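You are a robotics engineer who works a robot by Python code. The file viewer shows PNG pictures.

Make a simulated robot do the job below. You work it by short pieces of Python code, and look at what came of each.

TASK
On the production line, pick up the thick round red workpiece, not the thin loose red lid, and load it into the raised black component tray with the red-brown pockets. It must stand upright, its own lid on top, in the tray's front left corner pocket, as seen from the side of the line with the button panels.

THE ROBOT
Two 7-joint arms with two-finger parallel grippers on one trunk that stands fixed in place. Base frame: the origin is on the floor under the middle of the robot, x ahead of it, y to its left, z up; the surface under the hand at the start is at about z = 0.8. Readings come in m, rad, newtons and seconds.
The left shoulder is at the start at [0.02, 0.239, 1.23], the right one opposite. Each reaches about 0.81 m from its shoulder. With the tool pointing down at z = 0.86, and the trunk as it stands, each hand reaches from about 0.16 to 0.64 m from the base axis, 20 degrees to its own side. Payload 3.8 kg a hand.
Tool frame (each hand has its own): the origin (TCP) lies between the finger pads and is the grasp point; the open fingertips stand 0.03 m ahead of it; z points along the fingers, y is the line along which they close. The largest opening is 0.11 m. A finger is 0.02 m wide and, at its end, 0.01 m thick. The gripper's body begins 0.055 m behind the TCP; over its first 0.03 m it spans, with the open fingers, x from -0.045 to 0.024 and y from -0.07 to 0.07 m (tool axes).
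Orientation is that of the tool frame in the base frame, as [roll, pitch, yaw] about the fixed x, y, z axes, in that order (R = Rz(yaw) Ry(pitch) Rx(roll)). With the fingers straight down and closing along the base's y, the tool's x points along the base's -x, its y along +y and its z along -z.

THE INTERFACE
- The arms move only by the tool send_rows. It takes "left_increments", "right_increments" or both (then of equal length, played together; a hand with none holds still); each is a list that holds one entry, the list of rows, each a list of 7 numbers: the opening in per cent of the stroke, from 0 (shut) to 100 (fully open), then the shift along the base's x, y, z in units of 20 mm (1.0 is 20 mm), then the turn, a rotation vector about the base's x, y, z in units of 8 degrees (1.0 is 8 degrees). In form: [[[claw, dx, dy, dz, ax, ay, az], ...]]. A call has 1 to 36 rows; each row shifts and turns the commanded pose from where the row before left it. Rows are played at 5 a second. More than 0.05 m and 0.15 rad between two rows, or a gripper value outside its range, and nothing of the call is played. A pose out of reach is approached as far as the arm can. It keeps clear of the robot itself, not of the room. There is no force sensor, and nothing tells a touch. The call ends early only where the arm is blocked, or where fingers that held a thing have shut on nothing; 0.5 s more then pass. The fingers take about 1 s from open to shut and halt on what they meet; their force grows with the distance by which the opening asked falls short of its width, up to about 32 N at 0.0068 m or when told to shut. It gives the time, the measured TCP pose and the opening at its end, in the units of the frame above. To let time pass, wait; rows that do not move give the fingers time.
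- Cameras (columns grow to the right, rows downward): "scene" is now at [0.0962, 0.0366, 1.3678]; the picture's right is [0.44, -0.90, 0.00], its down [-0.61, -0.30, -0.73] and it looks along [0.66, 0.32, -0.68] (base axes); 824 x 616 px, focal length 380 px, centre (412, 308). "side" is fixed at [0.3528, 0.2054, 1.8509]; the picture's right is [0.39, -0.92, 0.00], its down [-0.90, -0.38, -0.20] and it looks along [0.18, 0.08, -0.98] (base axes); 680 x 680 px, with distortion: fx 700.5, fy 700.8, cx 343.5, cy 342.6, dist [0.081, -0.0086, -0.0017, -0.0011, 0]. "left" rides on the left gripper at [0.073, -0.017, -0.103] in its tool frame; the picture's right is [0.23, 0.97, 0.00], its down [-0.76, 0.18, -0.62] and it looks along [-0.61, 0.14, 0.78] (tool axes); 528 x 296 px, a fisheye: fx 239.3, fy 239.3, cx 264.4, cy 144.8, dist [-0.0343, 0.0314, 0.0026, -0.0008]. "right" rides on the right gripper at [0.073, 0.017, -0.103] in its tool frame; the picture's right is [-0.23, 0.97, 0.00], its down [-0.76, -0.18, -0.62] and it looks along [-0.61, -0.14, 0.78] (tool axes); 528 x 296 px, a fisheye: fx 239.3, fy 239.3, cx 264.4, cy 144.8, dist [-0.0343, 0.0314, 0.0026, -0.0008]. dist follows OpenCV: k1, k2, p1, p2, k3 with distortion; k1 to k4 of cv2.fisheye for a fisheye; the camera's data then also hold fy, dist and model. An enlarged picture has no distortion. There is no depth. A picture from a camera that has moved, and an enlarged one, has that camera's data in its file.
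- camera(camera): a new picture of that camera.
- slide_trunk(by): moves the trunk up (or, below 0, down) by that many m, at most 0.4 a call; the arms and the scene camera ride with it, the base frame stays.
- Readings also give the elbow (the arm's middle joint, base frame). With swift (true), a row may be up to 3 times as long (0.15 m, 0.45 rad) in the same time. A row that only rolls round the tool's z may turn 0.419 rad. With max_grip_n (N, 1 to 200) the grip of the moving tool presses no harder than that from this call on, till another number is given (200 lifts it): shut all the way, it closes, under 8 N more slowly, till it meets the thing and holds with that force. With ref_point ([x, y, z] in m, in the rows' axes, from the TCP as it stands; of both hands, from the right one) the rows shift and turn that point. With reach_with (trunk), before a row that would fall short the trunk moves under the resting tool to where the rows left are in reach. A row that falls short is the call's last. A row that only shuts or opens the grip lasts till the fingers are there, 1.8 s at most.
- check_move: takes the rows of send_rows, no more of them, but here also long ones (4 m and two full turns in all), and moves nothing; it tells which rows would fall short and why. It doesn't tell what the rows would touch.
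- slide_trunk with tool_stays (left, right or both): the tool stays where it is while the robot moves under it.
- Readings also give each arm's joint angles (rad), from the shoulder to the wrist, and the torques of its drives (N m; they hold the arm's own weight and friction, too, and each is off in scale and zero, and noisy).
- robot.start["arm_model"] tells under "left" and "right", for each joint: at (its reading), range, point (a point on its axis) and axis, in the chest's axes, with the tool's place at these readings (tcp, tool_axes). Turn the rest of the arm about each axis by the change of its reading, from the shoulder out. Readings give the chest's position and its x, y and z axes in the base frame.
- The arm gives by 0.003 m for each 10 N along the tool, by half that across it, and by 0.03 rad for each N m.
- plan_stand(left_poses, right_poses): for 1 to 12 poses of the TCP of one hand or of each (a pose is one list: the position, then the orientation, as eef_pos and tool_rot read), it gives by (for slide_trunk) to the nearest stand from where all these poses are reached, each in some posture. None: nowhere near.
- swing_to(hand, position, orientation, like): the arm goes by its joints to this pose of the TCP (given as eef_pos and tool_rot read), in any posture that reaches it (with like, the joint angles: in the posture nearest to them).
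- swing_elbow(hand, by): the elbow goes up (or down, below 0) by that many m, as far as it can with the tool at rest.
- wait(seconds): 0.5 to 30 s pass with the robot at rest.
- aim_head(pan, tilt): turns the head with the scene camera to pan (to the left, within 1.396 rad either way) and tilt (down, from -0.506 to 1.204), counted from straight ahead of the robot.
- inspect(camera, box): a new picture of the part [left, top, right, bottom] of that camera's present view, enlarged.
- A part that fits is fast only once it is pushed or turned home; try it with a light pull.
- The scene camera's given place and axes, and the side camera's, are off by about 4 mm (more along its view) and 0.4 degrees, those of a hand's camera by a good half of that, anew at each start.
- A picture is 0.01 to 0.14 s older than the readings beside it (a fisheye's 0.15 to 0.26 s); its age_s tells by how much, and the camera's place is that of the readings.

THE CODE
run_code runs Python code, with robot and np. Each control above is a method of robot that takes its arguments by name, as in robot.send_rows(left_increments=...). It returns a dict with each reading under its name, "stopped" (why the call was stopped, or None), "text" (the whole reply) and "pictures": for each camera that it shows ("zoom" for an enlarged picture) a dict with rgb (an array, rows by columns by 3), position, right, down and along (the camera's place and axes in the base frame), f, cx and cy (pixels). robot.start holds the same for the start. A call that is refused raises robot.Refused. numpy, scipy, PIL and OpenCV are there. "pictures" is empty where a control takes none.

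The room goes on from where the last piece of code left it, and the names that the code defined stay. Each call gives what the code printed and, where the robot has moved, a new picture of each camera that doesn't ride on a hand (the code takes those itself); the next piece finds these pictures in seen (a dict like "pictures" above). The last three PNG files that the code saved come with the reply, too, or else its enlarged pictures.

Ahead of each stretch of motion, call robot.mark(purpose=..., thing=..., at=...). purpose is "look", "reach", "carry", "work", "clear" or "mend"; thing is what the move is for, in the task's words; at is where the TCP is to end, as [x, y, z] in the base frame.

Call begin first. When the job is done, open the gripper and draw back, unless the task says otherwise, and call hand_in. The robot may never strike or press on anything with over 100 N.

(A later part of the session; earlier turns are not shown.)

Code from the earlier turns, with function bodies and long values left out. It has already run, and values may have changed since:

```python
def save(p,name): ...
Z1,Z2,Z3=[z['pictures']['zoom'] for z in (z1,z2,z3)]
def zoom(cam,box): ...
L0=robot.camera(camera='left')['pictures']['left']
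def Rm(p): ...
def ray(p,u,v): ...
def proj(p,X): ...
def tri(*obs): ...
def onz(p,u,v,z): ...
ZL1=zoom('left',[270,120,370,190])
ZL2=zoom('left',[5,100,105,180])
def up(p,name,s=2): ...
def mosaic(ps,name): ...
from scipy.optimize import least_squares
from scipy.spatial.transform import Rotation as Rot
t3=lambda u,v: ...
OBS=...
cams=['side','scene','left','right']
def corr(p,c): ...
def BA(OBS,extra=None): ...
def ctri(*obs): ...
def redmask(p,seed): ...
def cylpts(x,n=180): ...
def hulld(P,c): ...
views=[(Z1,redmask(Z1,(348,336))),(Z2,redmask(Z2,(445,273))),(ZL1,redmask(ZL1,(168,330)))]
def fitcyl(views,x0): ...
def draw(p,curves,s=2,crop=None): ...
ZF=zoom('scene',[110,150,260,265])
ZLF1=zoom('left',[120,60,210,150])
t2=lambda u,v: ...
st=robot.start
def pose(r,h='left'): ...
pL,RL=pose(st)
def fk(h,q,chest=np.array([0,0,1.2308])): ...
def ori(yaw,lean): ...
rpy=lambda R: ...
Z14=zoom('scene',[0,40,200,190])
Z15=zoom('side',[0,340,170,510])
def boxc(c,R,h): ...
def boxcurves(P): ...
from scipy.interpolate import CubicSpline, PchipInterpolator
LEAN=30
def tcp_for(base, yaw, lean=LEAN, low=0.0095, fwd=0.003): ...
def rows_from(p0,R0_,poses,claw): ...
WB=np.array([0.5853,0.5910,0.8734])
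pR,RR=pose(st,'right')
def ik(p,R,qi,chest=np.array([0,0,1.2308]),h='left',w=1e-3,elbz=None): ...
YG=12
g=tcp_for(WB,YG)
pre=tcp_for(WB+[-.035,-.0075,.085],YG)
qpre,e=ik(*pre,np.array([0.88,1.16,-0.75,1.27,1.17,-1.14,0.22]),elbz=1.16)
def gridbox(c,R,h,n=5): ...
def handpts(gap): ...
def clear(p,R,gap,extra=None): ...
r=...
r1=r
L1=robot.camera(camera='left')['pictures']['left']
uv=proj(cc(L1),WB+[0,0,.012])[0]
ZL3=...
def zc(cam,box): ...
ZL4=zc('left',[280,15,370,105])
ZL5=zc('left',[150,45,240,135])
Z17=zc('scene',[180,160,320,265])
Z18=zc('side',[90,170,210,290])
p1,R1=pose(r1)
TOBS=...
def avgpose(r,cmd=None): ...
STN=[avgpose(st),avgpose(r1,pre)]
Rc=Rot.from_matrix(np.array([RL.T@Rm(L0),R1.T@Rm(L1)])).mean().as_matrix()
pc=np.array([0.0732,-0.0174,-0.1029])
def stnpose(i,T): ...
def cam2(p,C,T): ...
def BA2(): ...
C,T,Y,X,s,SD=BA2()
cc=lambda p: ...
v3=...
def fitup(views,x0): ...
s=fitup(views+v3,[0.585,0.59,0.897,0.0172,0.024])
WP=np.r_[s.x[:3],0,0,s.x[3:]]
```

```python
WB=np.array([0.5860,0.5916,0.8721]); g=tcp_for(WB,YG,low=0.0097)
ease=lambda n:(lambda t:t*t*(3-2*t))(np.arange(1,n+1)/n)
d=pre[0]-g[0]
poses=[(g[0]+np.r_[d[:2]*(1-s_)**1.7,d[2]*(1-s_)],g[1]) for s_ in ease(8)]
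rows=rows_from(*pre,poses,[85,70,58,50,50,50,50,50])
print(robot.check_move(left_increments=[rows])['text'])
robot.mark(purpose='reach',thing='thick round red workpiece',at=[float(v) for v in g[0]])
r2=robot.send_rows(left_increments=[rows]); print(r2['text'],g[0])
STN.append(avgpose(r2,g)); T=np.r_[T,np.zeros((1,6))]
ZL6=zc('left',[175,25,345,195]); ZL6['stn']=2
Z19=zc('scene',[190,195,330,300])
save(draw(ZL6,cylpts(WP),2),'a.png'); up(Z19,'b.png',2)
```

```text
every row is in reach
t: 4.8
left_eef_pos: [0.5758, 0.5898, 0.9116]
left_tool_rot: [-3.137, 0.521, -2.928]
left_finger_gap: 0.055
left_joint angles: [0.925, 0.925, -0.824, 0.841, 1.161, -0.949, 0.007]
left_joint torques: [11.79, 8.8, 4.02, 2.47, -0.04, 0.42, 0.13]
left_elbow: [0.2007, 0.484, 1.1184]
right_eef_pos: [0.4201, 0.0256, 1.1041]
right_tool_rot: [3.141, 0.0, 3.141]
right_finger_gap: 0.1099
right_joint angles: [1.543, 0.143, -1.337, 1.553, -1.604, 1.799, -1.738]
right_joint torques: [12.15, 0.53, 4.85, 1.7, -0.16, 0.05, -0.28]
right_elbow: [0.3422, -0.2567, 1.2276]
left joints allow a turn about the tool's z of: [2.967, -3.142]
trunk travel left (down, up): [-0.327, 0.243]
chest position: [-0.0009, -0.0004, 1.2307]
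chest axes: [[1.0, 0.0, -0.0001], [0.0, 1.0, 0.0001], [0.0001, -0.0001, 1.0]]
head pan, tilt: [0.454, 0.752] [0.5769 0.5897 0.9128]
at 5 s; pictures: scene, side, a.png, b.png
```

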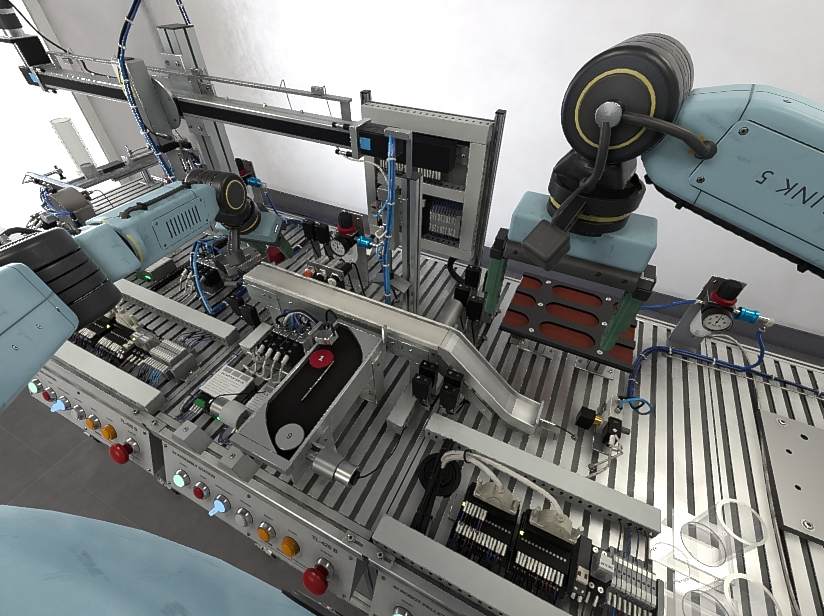

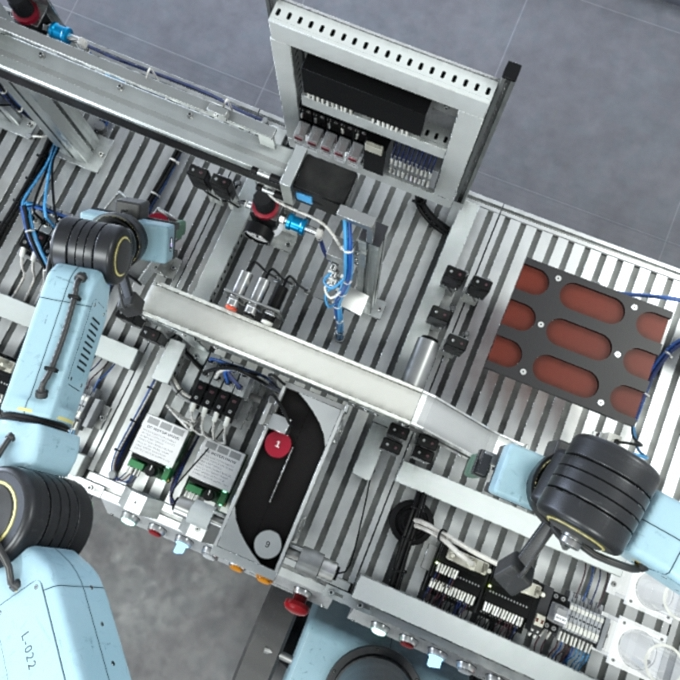

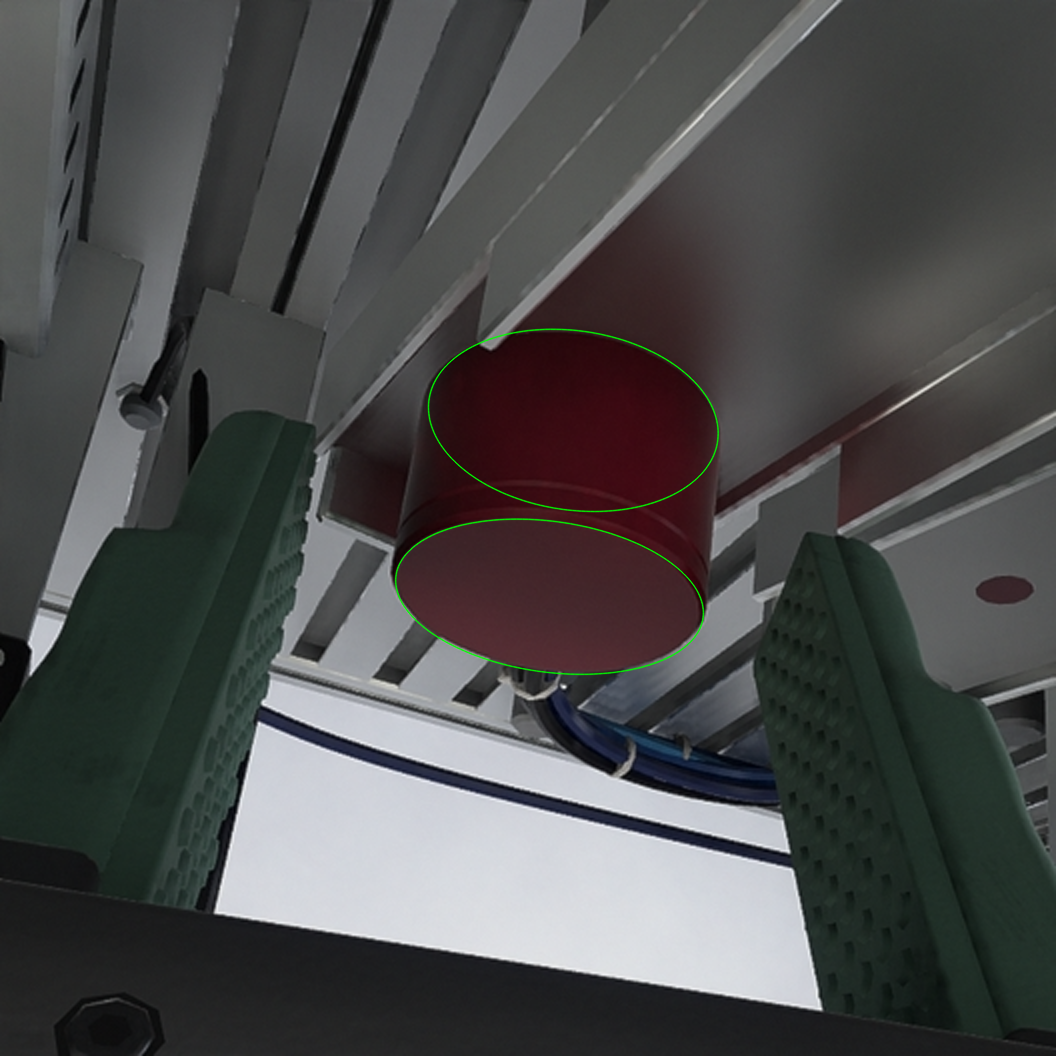

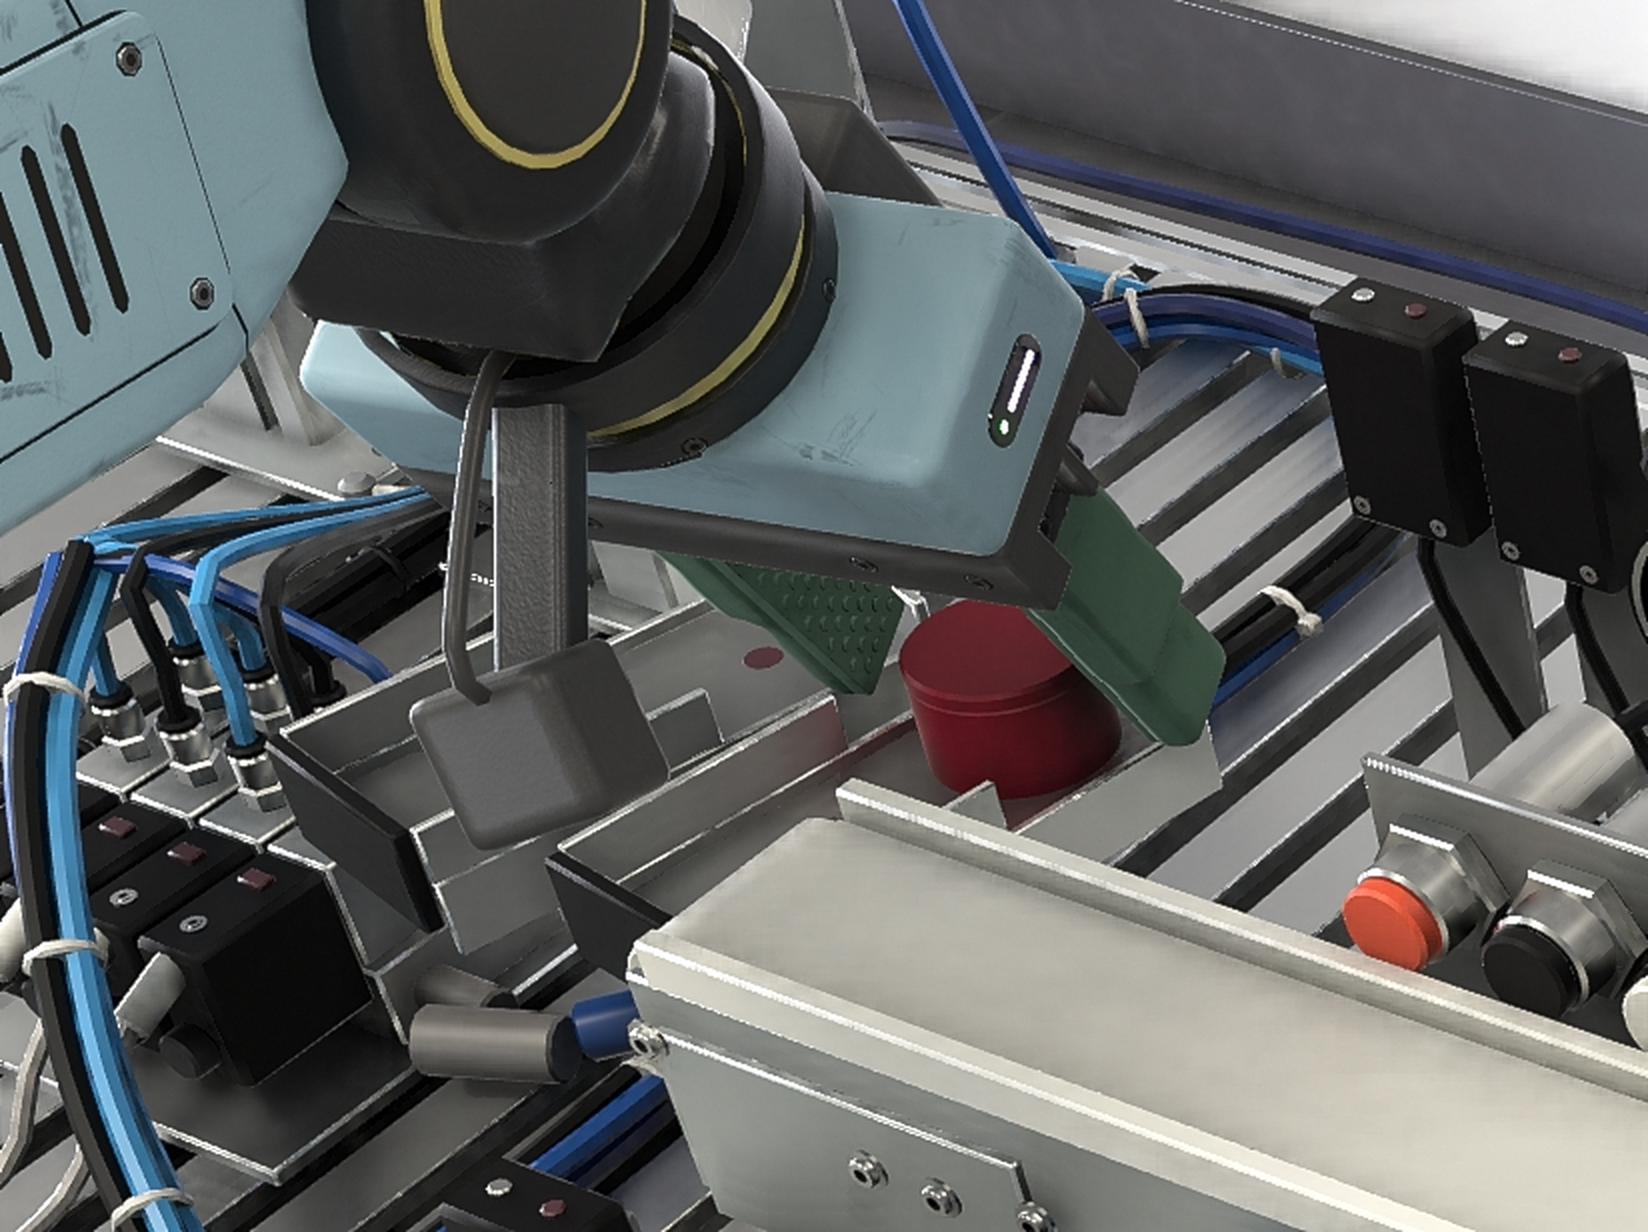

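```python
r3=robot.send_rows(left_increments=[[[0,0,0,0,0,0,0]]],max_grip_n=20); print(r3['left_eef_pos'],r3['left_tool_rot'],r3['left_finger_gap'],r3['stopped'])
STN.append(avgpose(r3,g)); T=np.r_[T,np.zeros((1,6))]
ZL7=zc('left',[175,25,345,195]); ZL7['stn']=3
Z20=zc('scene',[190,195,330,300])
save(draw(ZL7,cylpts(WP),2),'a.png'); save(draw(Z20,cylpts(WP),2),'b.png')
# pocket outline from the corrected cameras
ZP1=zc('side',[460,310,560,410]); ZP2=zc('scene',[470,280,590,370]); ZP3=zc('right',[275,105,355,185])
mosaic([ZP1,ZP2,ZP3],'c.png')
```

```text
[0.5756, 0.5903, 0.9118] [-3.137, 0.521, -2.928] 0.0343 None
0 680 680
680 824 616
1504 528 528
at 6 s; pictures: scene, side, a.png, b.png
```

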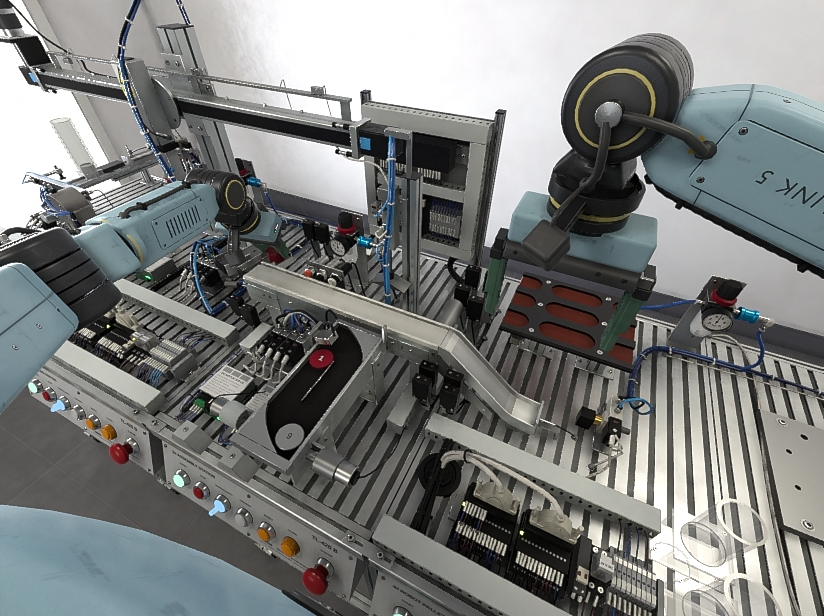

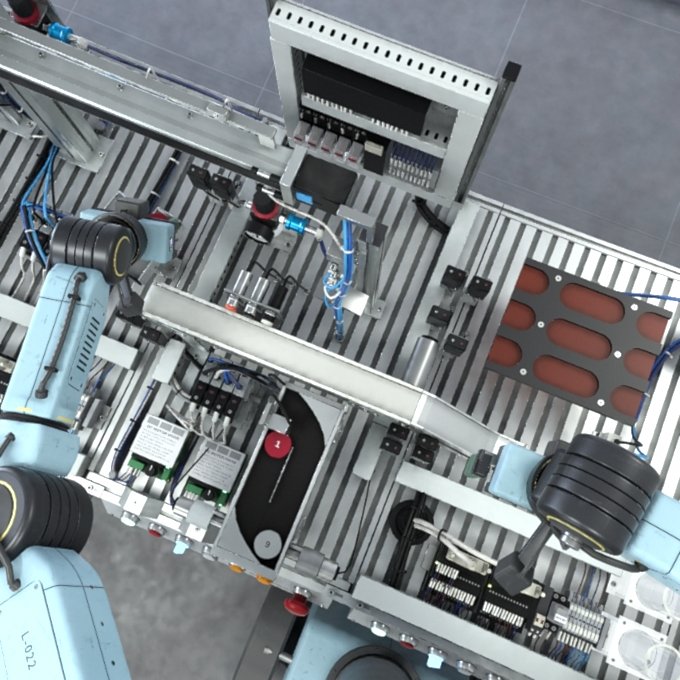

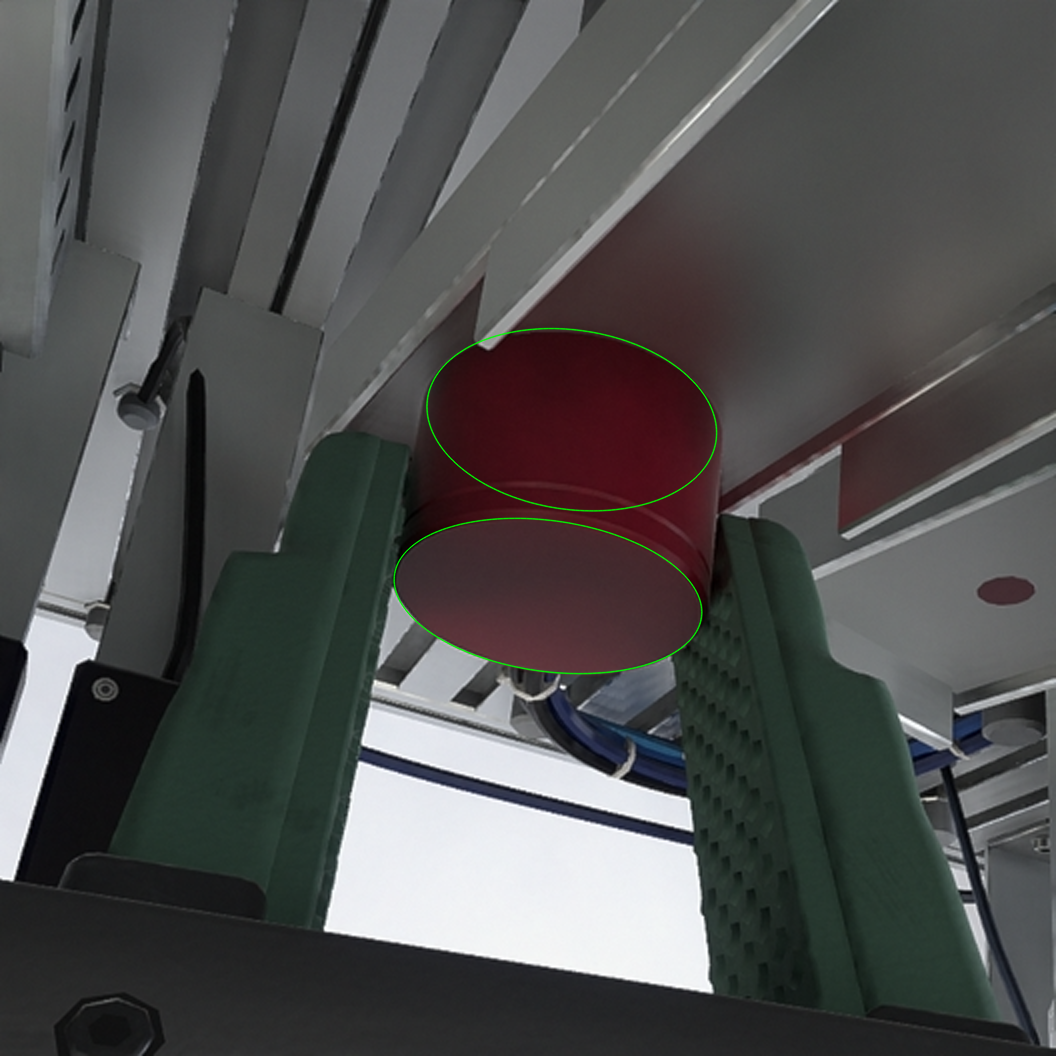

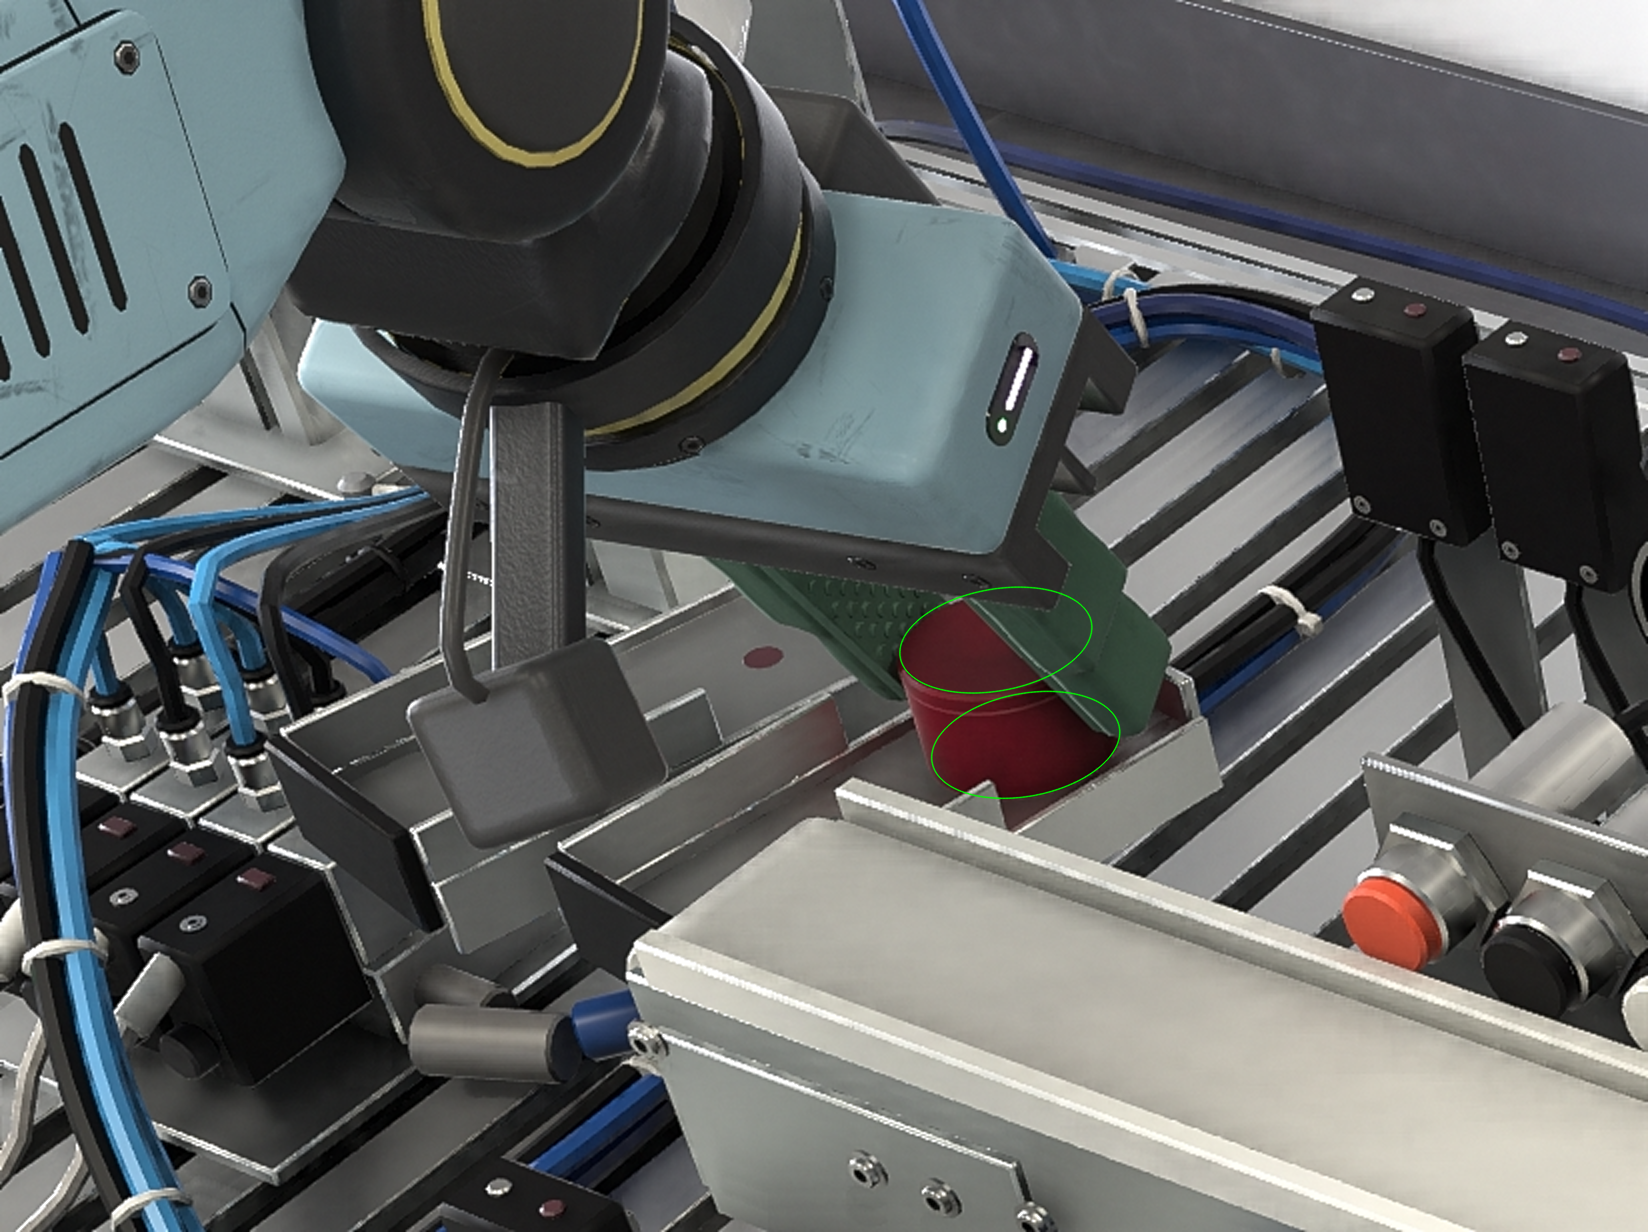

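View /workdir/runs/start0/c.png

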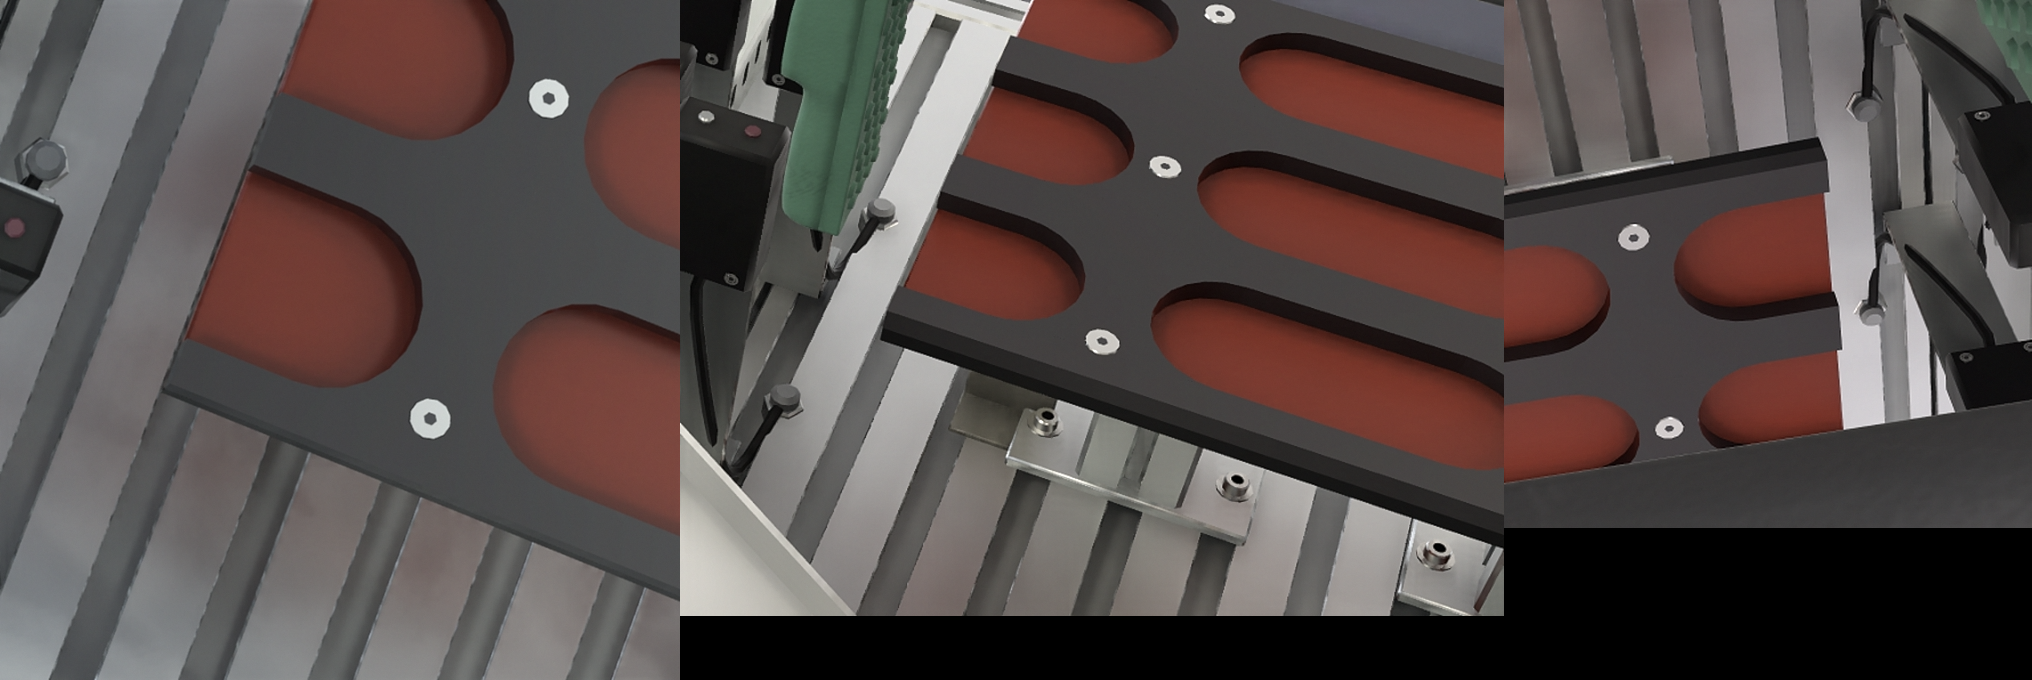

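```python
a=ctri((ZP1,253,165),(ZP2,261,190),(ZP3,334,307)); b=ctri((ZP1,187,338),(ZP2,217,286),(ZP3,325,191)); c_=ctri((ZP1,169,381),(ZP2,204,313),(ZP3,322,159)); fl=ctri((ZP1,251,173),(ZP2,258,208),(ZP3,330,292))
print(a,b,c_,fl,ctri((ZP1,430,418),(ZP2,422,341),(ZP3,129,237)),sep='\n')
zt=np.mean([a[0][2],b[0][2],c_[0][2]])
pts=np.array([onz(cc(ZP1),*uv,zt) for uv in [(365,209),(400,240),(418,275),(422,300),(412,340),(385,372),(335,388),(300,382)]]); print(pts)
s=least_squares(lambda x:np.linalg.norm(pts[:,:2]-x[:2],axis=1)-x[2],[.6,.07,.02]); print(s.x,s.fun); PK=s.x; zf=fl[0][2]
PB=np.array([PK[0],PK[1]+0.0005,zf])
p3,R3=pose(r3); off=R3.T@(WB-p3); off_cmd=g[1].T@(WB-g[0]); print(off,off_cmd)
OFF=(off+off_cmd)/2; OFF[1]=0
def tcpb(base,yaw): R=ori(yaw,LEAN); return np.array(base)-R@OFF,R
YP=-25
B0=g[0]+g[1]@OFF
way=np.array([np.r_[B0,YG],np.r_[B0+[-.002,0,.035],YG],[0.562,0.578,0.975,10],[0.505,0.50,1.008,4],[0.470,0.38,1.012,-4],[0.470,0.26,1.012,-13],[0.515,0.14,1.005,-22],[0.575,0.075,0.975,YP],np.r_[PB+[0,0,.028],YP]])
u=np.r_[0,np.cumsum(np.linalg.norm(np.diff(way[:,:3],axis=0),axis=1))]; sp=PchipInterpolator(u,way); print(u[-1])
N=30; t=np.arange(N+1)/N; v=np.minimum(1,np.minimum((t[1:]-.5/N)/.22,(1-t[1:]+.5/N)/.25)); uu=np.cumsum(v)/v.sum()*u[-1]
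poses=[tcpb(w[:3],w[3]) for w in sp(uu)]
wpt=(np.concatenate(cylpts(WP,24))-g[0])@g[1]
park=np.array([0.38,-0.19,1.115]); e_=np.r_[ease(16),np.ones(N-16)]
rposes=[(pR+(park-pR)*s_,RR) for s_ in e_]
for (p,R),(q,_) in zip(poses,rposes): print(p,clear(p,R,.035,wpt),round(np.linalg.norm(p-q),2))
lrows=rows_from(*g,poses,0); rrows=rows_from(pR,RR,rposes,100)
print(robot.check_move(left_increments=[lrows],right_increments=[rrows])['text'])
```

```text
(array([0.6166, 0.0897, 0.9088]), array([0.0002, 0.0003, 0.0004]))
(array([0.5786, 0.09  , 0.9077]), array([0.0002, 0.0002, 0.0002]))
(array([0.5694, 0.0902, 0.9065]), array([0.0002, 0.0003, 0.0003]))
(array([0.6163, 0.0893, 0.9031]), array([0.0004, 0.0005, 0.0007]))
(array([0.5817, 0.0398, 0.9083]), array([0.0001, 0.0001, 0.0001]))
[[0.6169 0.0659 0.9077]
 [0.6136 0.0572 0.9077]
 [0.6082 0.0515 0.9077]
 [0.6038 0.0491 0.9077]
 [0.5954 0.0482 0.9077]
 [0.5872 0.051  0.9077]
 [0.5804 0.0591 0.9077]
 [0.5789 0.0659 0.9077]]
[0.5977 0.0671 0.019 ] [ 0.0003 -0.0003 -0.0002  0.      0.      0.0002  0.     -0.0002]
[ 0.0107 -0.0008  0.0396] [ 0.0123 -0.      0.0399]
0.7263584372537181
[0.5769 0.5897 0.9152] [('conv', 0.018), ('reg', 0.042)] 0.62
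[0.5767 0.5897 0.9225] [('conv', 0.025), ('reg', 0.042)] 0.62
[0.576  0.5897 0.9345] [('conv', 0.037), ('reg', 0.042)] 0.63
[0.5745 0.5896 0.951 ] [('reg', 0.046), ('sensL', 0.052)] 0.64
[0.57   0.5876 0.9737] [('beam', 0.044), ('reg', 0.058)] 0.65
[0.5607 0.5821 1.0002] [('beam', 0.039), ('conv', 0.06)] 0.65
[0.5478 0.5727 1.02  ] [('beam', 0.042), ('conv', 0.059)] 0.66
[0.5296 0.5526 1.0337] [('beam', 0.056), ('conv', 0.059)] 0.65
[0.5096 0.5251 1.0437] [('conv', 0.066), ('bracket', 0.072)] 0.64
[0.4941 0.4971 1.0483] [('bracket', 0.057), ('conv', 0.071)] 0.63
[0.4818 0.469  1.05  ] [('bracket', 0.05), ('conv', 0.073)] 0.62
[0.4706 0.4388 1.0512] [('bracket', 0.052), ('post', 0.074)] 0.6
[0.4626 0.4077 1.052 ] [('bracket', 0.054), ('feeder', 0.063)] 0.59
[0.4601 0.3768 1.0522] [('feeder', 0.048), ('bracket', 0.055)] 0.57
[0.4601 0.3456 1.0522] [('hose', 0.043), ('feeder', 0.047)] 0.54
[0.4602 0.314  1.0522] [('hose', 0.035), ('feeder', 0.047)] 0.51
[0.4603 0.2827 1.0522] [('hose', 0.032), ('feeder', 0.047)] 0.48
[0.4608 0.2522 1.0521] [('hose', 0.03), ('feeder', 0.047)] 0.45
[0.4675 0.2215 1.0513] [('hose', 0.04), ('feeder', 0.046)] 0.43
[0.4797 0.1913 1.0497] [('post', 0.037), ('feeder', 0.051)] 0.4
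[0.4947 0.1628 1.0473] [('post', 0.041), ('conv', 0.07)] 0.38
[0.5101 0.1368 1.0441] [('post', 0.059), ('sens', 0.067)] 0.36
[0.5305 0.1102 1.0369] [('sens', 0.054), ('chute', 0.062)] 0.34
[0.55   0.0903 1.027 ] [('sens', 0.046), ('chute', 0.061)] 0.34
[0.5646 0.0799 1.0165] [('sens', 0.043), ('chute', 0.064)] 0.34
[0.5741 0.0757 1.0044] [('sens', 0.038), ('chute', 0.066)] 0.35
[0.5808 0.0732 0.991 ] [('sens', 0.033), ('sens3', 0.058)] 0.35
[0.5853 0.0721 0.9802] [('sens', 0.029), ('sens3', 0.051)] 0.36
[0.5878 0.0718 0.9735] [('sens', 0.024), ('sens3', 0.048)] 0.36
[0.5886 0.0718 0.9712] [('sens', 0.023), ('sens3', 0.047)] 0.36
every row is in reach
at 6 s; pictures: scene, side
```

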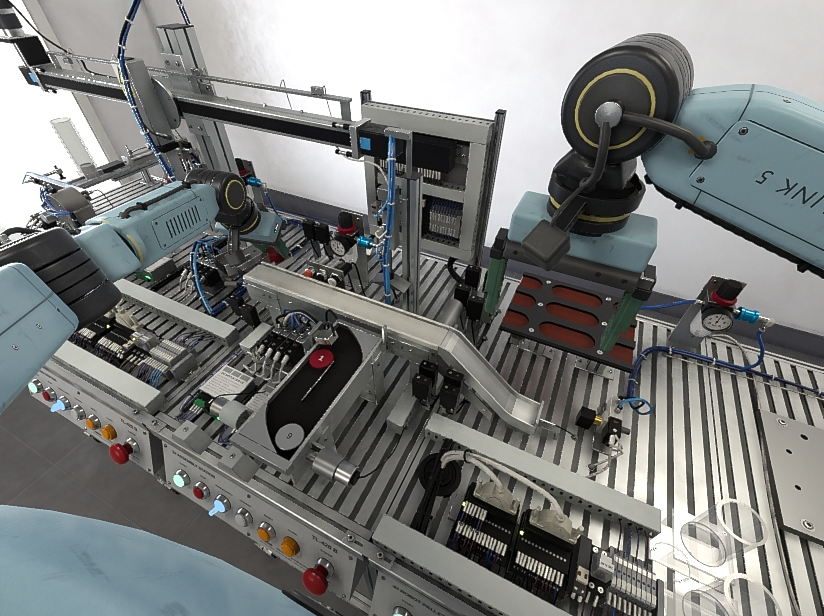

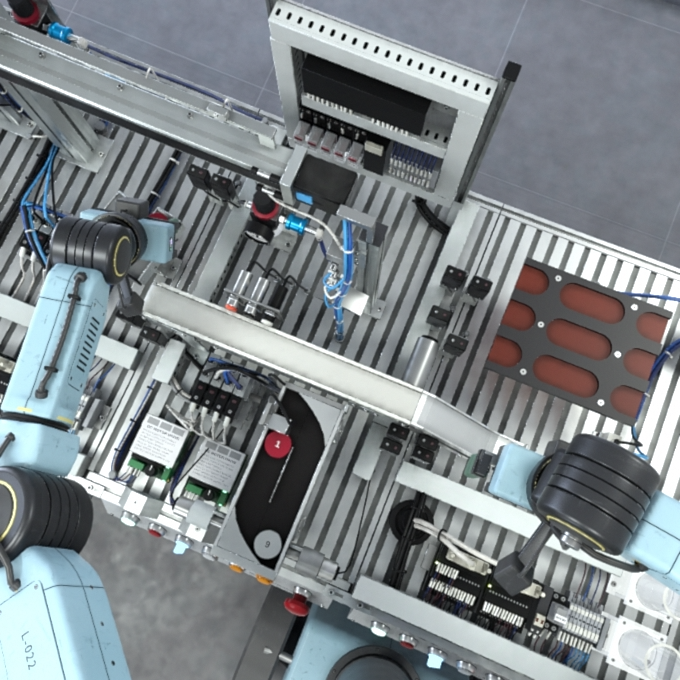

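```python
PB=np.array([0.5978,0.0685,0.9022])
way=np.array([np.r_[B0,YG],np.r_[B0+[-.003,0,.033],YG],[0.553,0.574,0.972,10],[0.497,0.50,1.008,4],[0.460,0.38,1.012,-4],[0.460,0.26,1.012,-13],[0.508,0.138,1.005,-22],[0.572,0.074,0.972,YP],np.r_[PB+[0,0,.022],YP]])
u=np.r_[0,np.cumsum(np.linalg.norm(np.diff(way[:,:3],axis=0),axis=1))]; sp=PchipInterpolator(u,way); uu=np.cumsum(v)/v.sum()*u[-1]
poses=[tcpb(w[:3],w[3]) for w in sp(uu)]
lrows=rows_from(*g,poses,0)
ck=robot.check_move(left_increments=[lrows],right_increments=[rrows])['text']; print(ck)
if 'every row' in ck:
    robot.mark(purpose='carry',thing='thick round red workpiece',at=[float(x) for x in tcpb(PB,YP)[0]])
    r4=robot.send_rows(left_increments=[lrows],right_increments=[rrows]); print(r4['text']); cur=poses[-1]; print(cur[0],fk('left',r4['left_joint angles'])[0])
    STN.append(avgpose(r4,cur)); T=np.r_[T,np.zeros((1,6))]
    ZL8=zc('left',[175,25,345,195]); ZL8['stn']=4
    p4,R4=STN[4]; p3a,R3a=STN[3]
    held=[p4+((c-p3a)@R3a)@R4.T for c in cylpts(WP)]
    th=np.linspace(np.pi,2*np.pi,40)
    pocket=np.r_[np.c_[PK[0]+PK[2]*np.cos(th),PK[1]+PK[2]*np.sin(th),np.full(40,zt)],[[PK[0]+PK[2],.09,zt],[PK[0]-PK[2],.09,zt]]]
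    ZP4=zc('side',[460,310,560,410]); ZP5=zc('scene',[460,265,580,355])
    save(draw(ZL8,held+[pocket],2),'a.png'); mosaic([draw(ZP4,held+[pocket],1),draw(ZP5,held+[pocket],1)],'b.png')
```

```text
every row is in reach
t: 12.6
left_eef_pos: [0.587, 0.0733, 0.9631]
left_tool_rot: [-3.141, 0.526, 2.707]
left_finger_gap: 0.0338
left_joint angles: [1.068, 0.368, -1.108, 1.431, 0.822, -1.274, 0.489]
left_joint torques: [13.35, 0.16, 5.17, 2.89, -0.21, 0.47, 0.06]
left_elbow: [0.297, 0.3313, 1.0936]
right_eef_pos: [0.3794, -0.1925, 1.116]
right_tool_rot: [3.141, 0.0, 3.141]
right_finger_gap: 0.1099
right_joint angles: [1.604, 0.833, -1.365, 2.059, -1.442, 1.763, -1.901]
right_joint torques: [10.36, 1.21, 4.63, 1.0, 0.03, -0.02, -0.3]
right_elbow: [0.2581, -0.459, 1.2444]
left joints allow a turn about the tool's z of: [3.84, -3.142]
right joints allow a turn about the tool's z of: [4.887, -1.047]
trunk travel left (down, up): [-0.327, 0.243]
chest position: [0.0002, -0.0002, 1.2306]
chest axes: [[1.0, 0.0, 0.0], [0.0, 1.0, 0.0], [0.0, 0.0, 1.0]]
head pan, tilt: [0.454, 0.752]
[0.5888 0.0727 0.9644] [0.5872 0.0727 0.9653]
0 680 680
680 824 616
at 13 s; pictures: scene, side, a.png, b.png
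```

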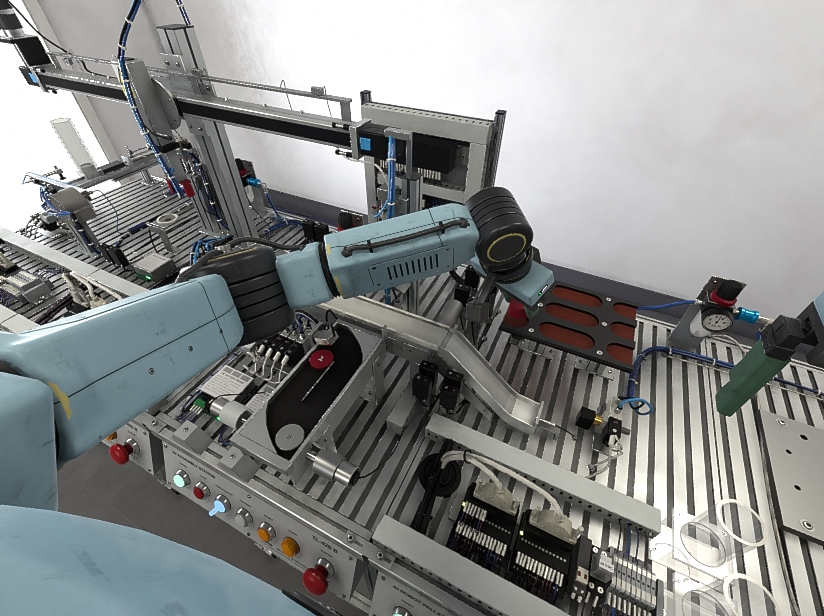

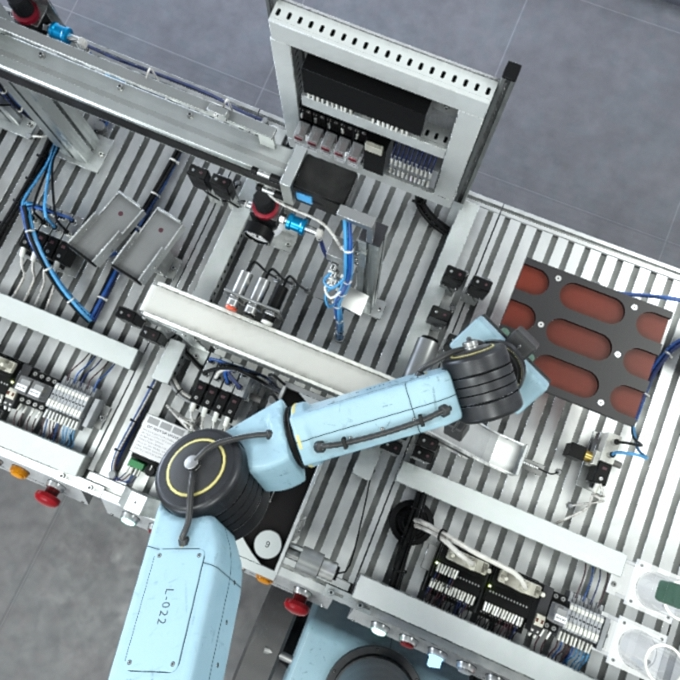

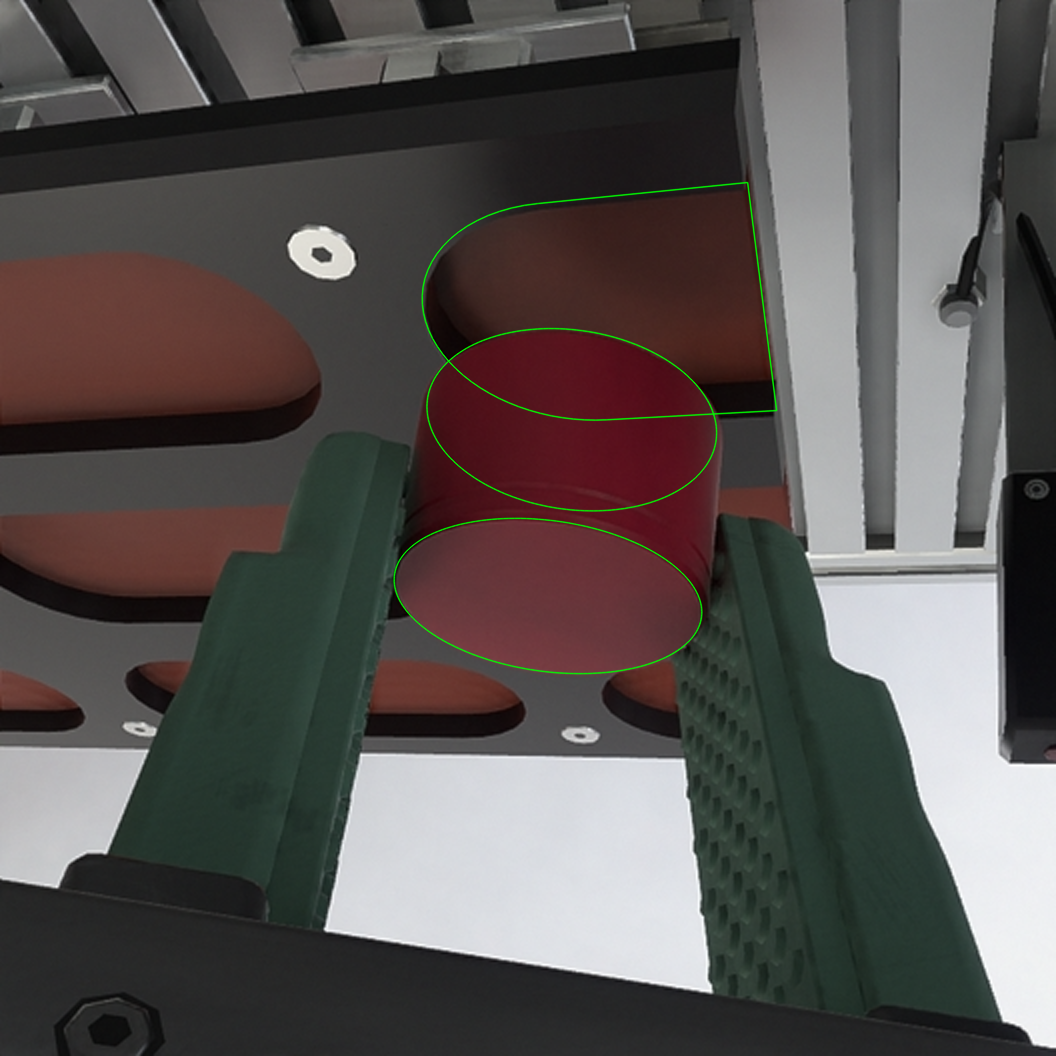

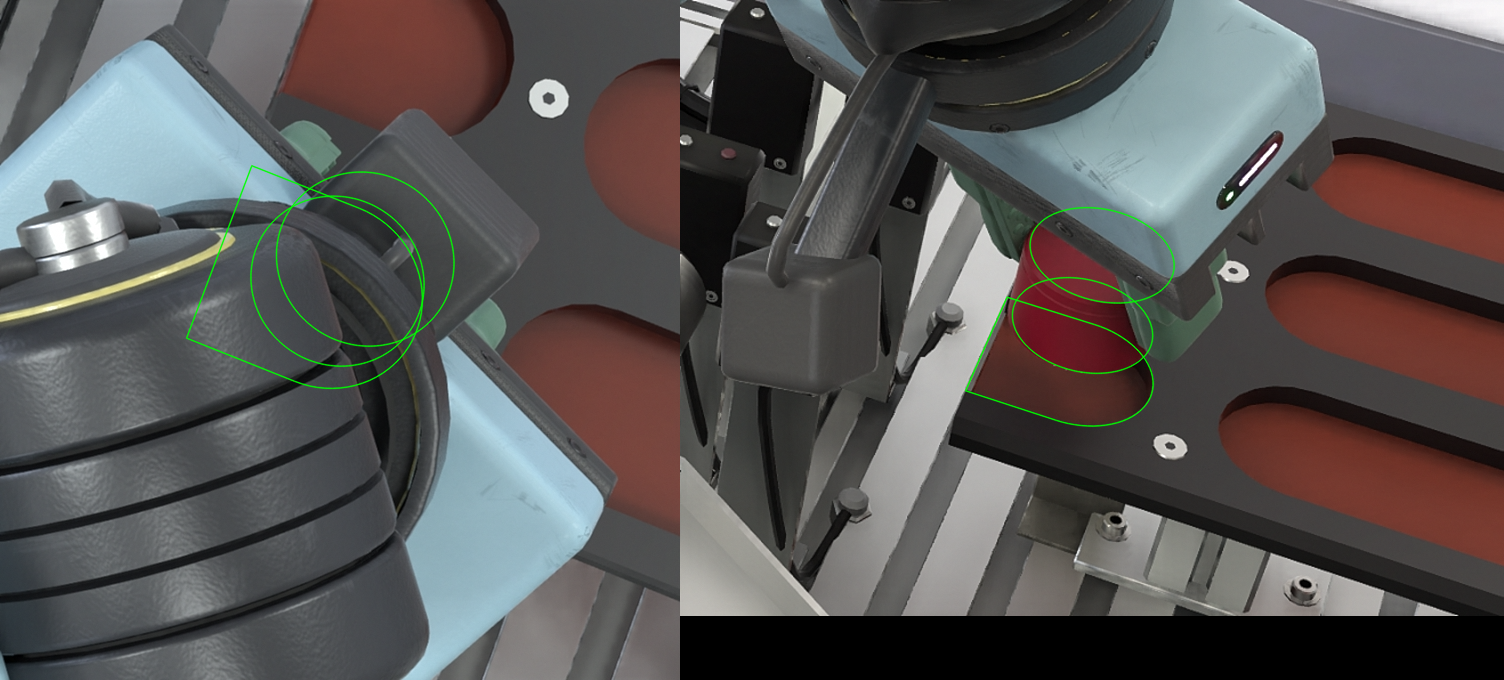

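```python
OBS['dot']+= [(ZL6,*t2(1004,590)),(ZL7,*t2(1005,591))]; OBS['Rw']+=[(ZL6,*t2(489,346)),(ZL7,*t2(486,346))]; OBS['gs1'].append((ZL7,*t2(105,689)))
OBS['sFL']+=[(ZL8,*t2(321.5,254)),(ZP1,430,418),(ZP2,422,341)]; OBS['sBL'].append((ZL8,*t2(580,735)))
OBS['sML']+=[(ZP1,548.5,98.5),(ZP2,485,166)]; OBS['sBR'].append((ZL8,*t2(140,729)))
OBS['mB']=[(ZP1,253,165),(ZP2,261,190),(ZP3,334,307),(ZL8,*t2(772,411))]
TOBS['led'][1].extend([(Z19,2,*t2(1004,427)),(Z20,3,*t2(1002,426)),(ZP5,4,549,196)])
C,T,Y,X,s,SD=BA2(); print(s.cost,len(s.fun),np.abs(s.fun).max()); print(T)
for n in ('sFL','mB','dot'): print(n,X[n])
sw=fitup(views+v3,np.r_[WP[:3],WP[5:]]); WP=np.r_[sw.x[:3],0,0,sw.x[3:]]; print(WP)
p3a,R3a=stnpose(3,T); p4,R4=stnpose(4,T); base=WP[:3]-[0,0,WP[6]]
o_=R3a.T@(base-p3a); print('in tool',o_,'base now',p4+R4@o_,'axis',R4@R3a.T@[0,0,1],'finger corner above base',(p3a+R3a@[.01,0,.03]-base)[2])
a=ctri((ZP1,253,165),(ZP2,261,190),(ZP3,334,307),(ZL8,*t2(772,411))); b=ctri((ZP1,187,338),(ZP2,217,286),(ZP3,325,191),(ZL8,*t2(744,187))); c_=ctri((ZP1,169,381),(ZP2,204,313),(ZP3,322,159),(ZL8,*t2(735,116))); fl=ctri((ZP1,251,173),(ZP2,258,208),(ZP3,330,292),(ZL8,*t2(773,380)))
print(a,b,c_,fl,sep='\n'); zt=np.mean([a[0][2],b[0][2],c_[0][2]])
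pts=np.array([onz(cc(ZP1),*uv,zt) for uv in [(365,209),(400,240),(418,275),(422,300),(412,340),(385,372),(335,388),(300,382)]])
PK=least_squares(lambda x:np.linalg.norm(pts[:,:2]-x[:2],axis=1)-x[2],[.6,.07,.02]).x; print(PK,zt)
held=[p4+((c-p3a)@R3a)@R4.T for c in cylpts(WP)]
pocket=np.r_[np.c_[PK[0]+PK[2]*np.cos(th),PK[1]+PK[2]*np.sin(th),np.full(40,zt)],[[PK[0]+PK[2],.09,zt],[PK[0]-PK[2],.09,zt]]]
R1c=robot.camera(camera='right')['pictures']['right']; R1c['cam']='right'; uv=proj(cc(R1c),PB+[0,0,.02])[0]; print(uv)
ZR5=zc('right',[uv[0]-35,uv[1]-35,uv[0]+35,uv[1]+35])
save(draw(ZL8,held+[pocket,pocket-[0,0,zt-fl[0][2]]],2),'a.png'); mosaic([draw(ZR5,held+[pocket],2),draw(ZP5,held+[pocket],2,(220,150,620,500))],'b.png')
```

```text
1056.4616401826343 324 23.49105768566467
[[-0.0001 -0.0009  0.0007 -0.0026  0.004  -0.0092]
 [-0.0015 -0.002   0.0017  0.0009  0.0063 -0.0132]
 [-0.0004 -0.0007  0.0002  0.0003  0.0001  0.0014]
 [ 0.0032  0.0029 -0.0027 -0.0047 -0.0153  0.0316]
 [-0.0014  0.0007  0.0002  0.0025  0.0005 -0.0062]]
sFL [0.5798 0.0407 0.909 ]
mB [0.6145 0.0903 0.909 ]
dot [0.5836 0.6526 0.8742]
[0.5837 0.5891 0.8983 0.     0.     0.0168 0.0235]
in tool [ 0.0153 -0.004   0.0318] base now [0.587  0.0689 0.9293] axis [ 0.0058 -0.0162  0.9999] finger corner above base 0.004193459322946014
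(array([0.6145, 0.0902, 0.909 ]), array([0.0002, 0.0002, 0.0004, 0.0007]))
(array([0.5763, 0.0904, 0.909 ]), array([0.0002, 0.0003, 0.0002, 0.0005]))
(array([0.567 , 0.0906, 0.9085]), array([0.0002, 0.0008, 0.0003, 0.001 ]))
(array([0.614 , 0.0899, 0.9038]), array([0.0003, 0.0002, 0.0006, 0.0002]))
[0.5954 0.0679 0.0189] 0.9088241657935271
[424.6598 142.0546]
0 1056 1056
1056 800 700
at 13 s; pictures: a.png, b.png
```

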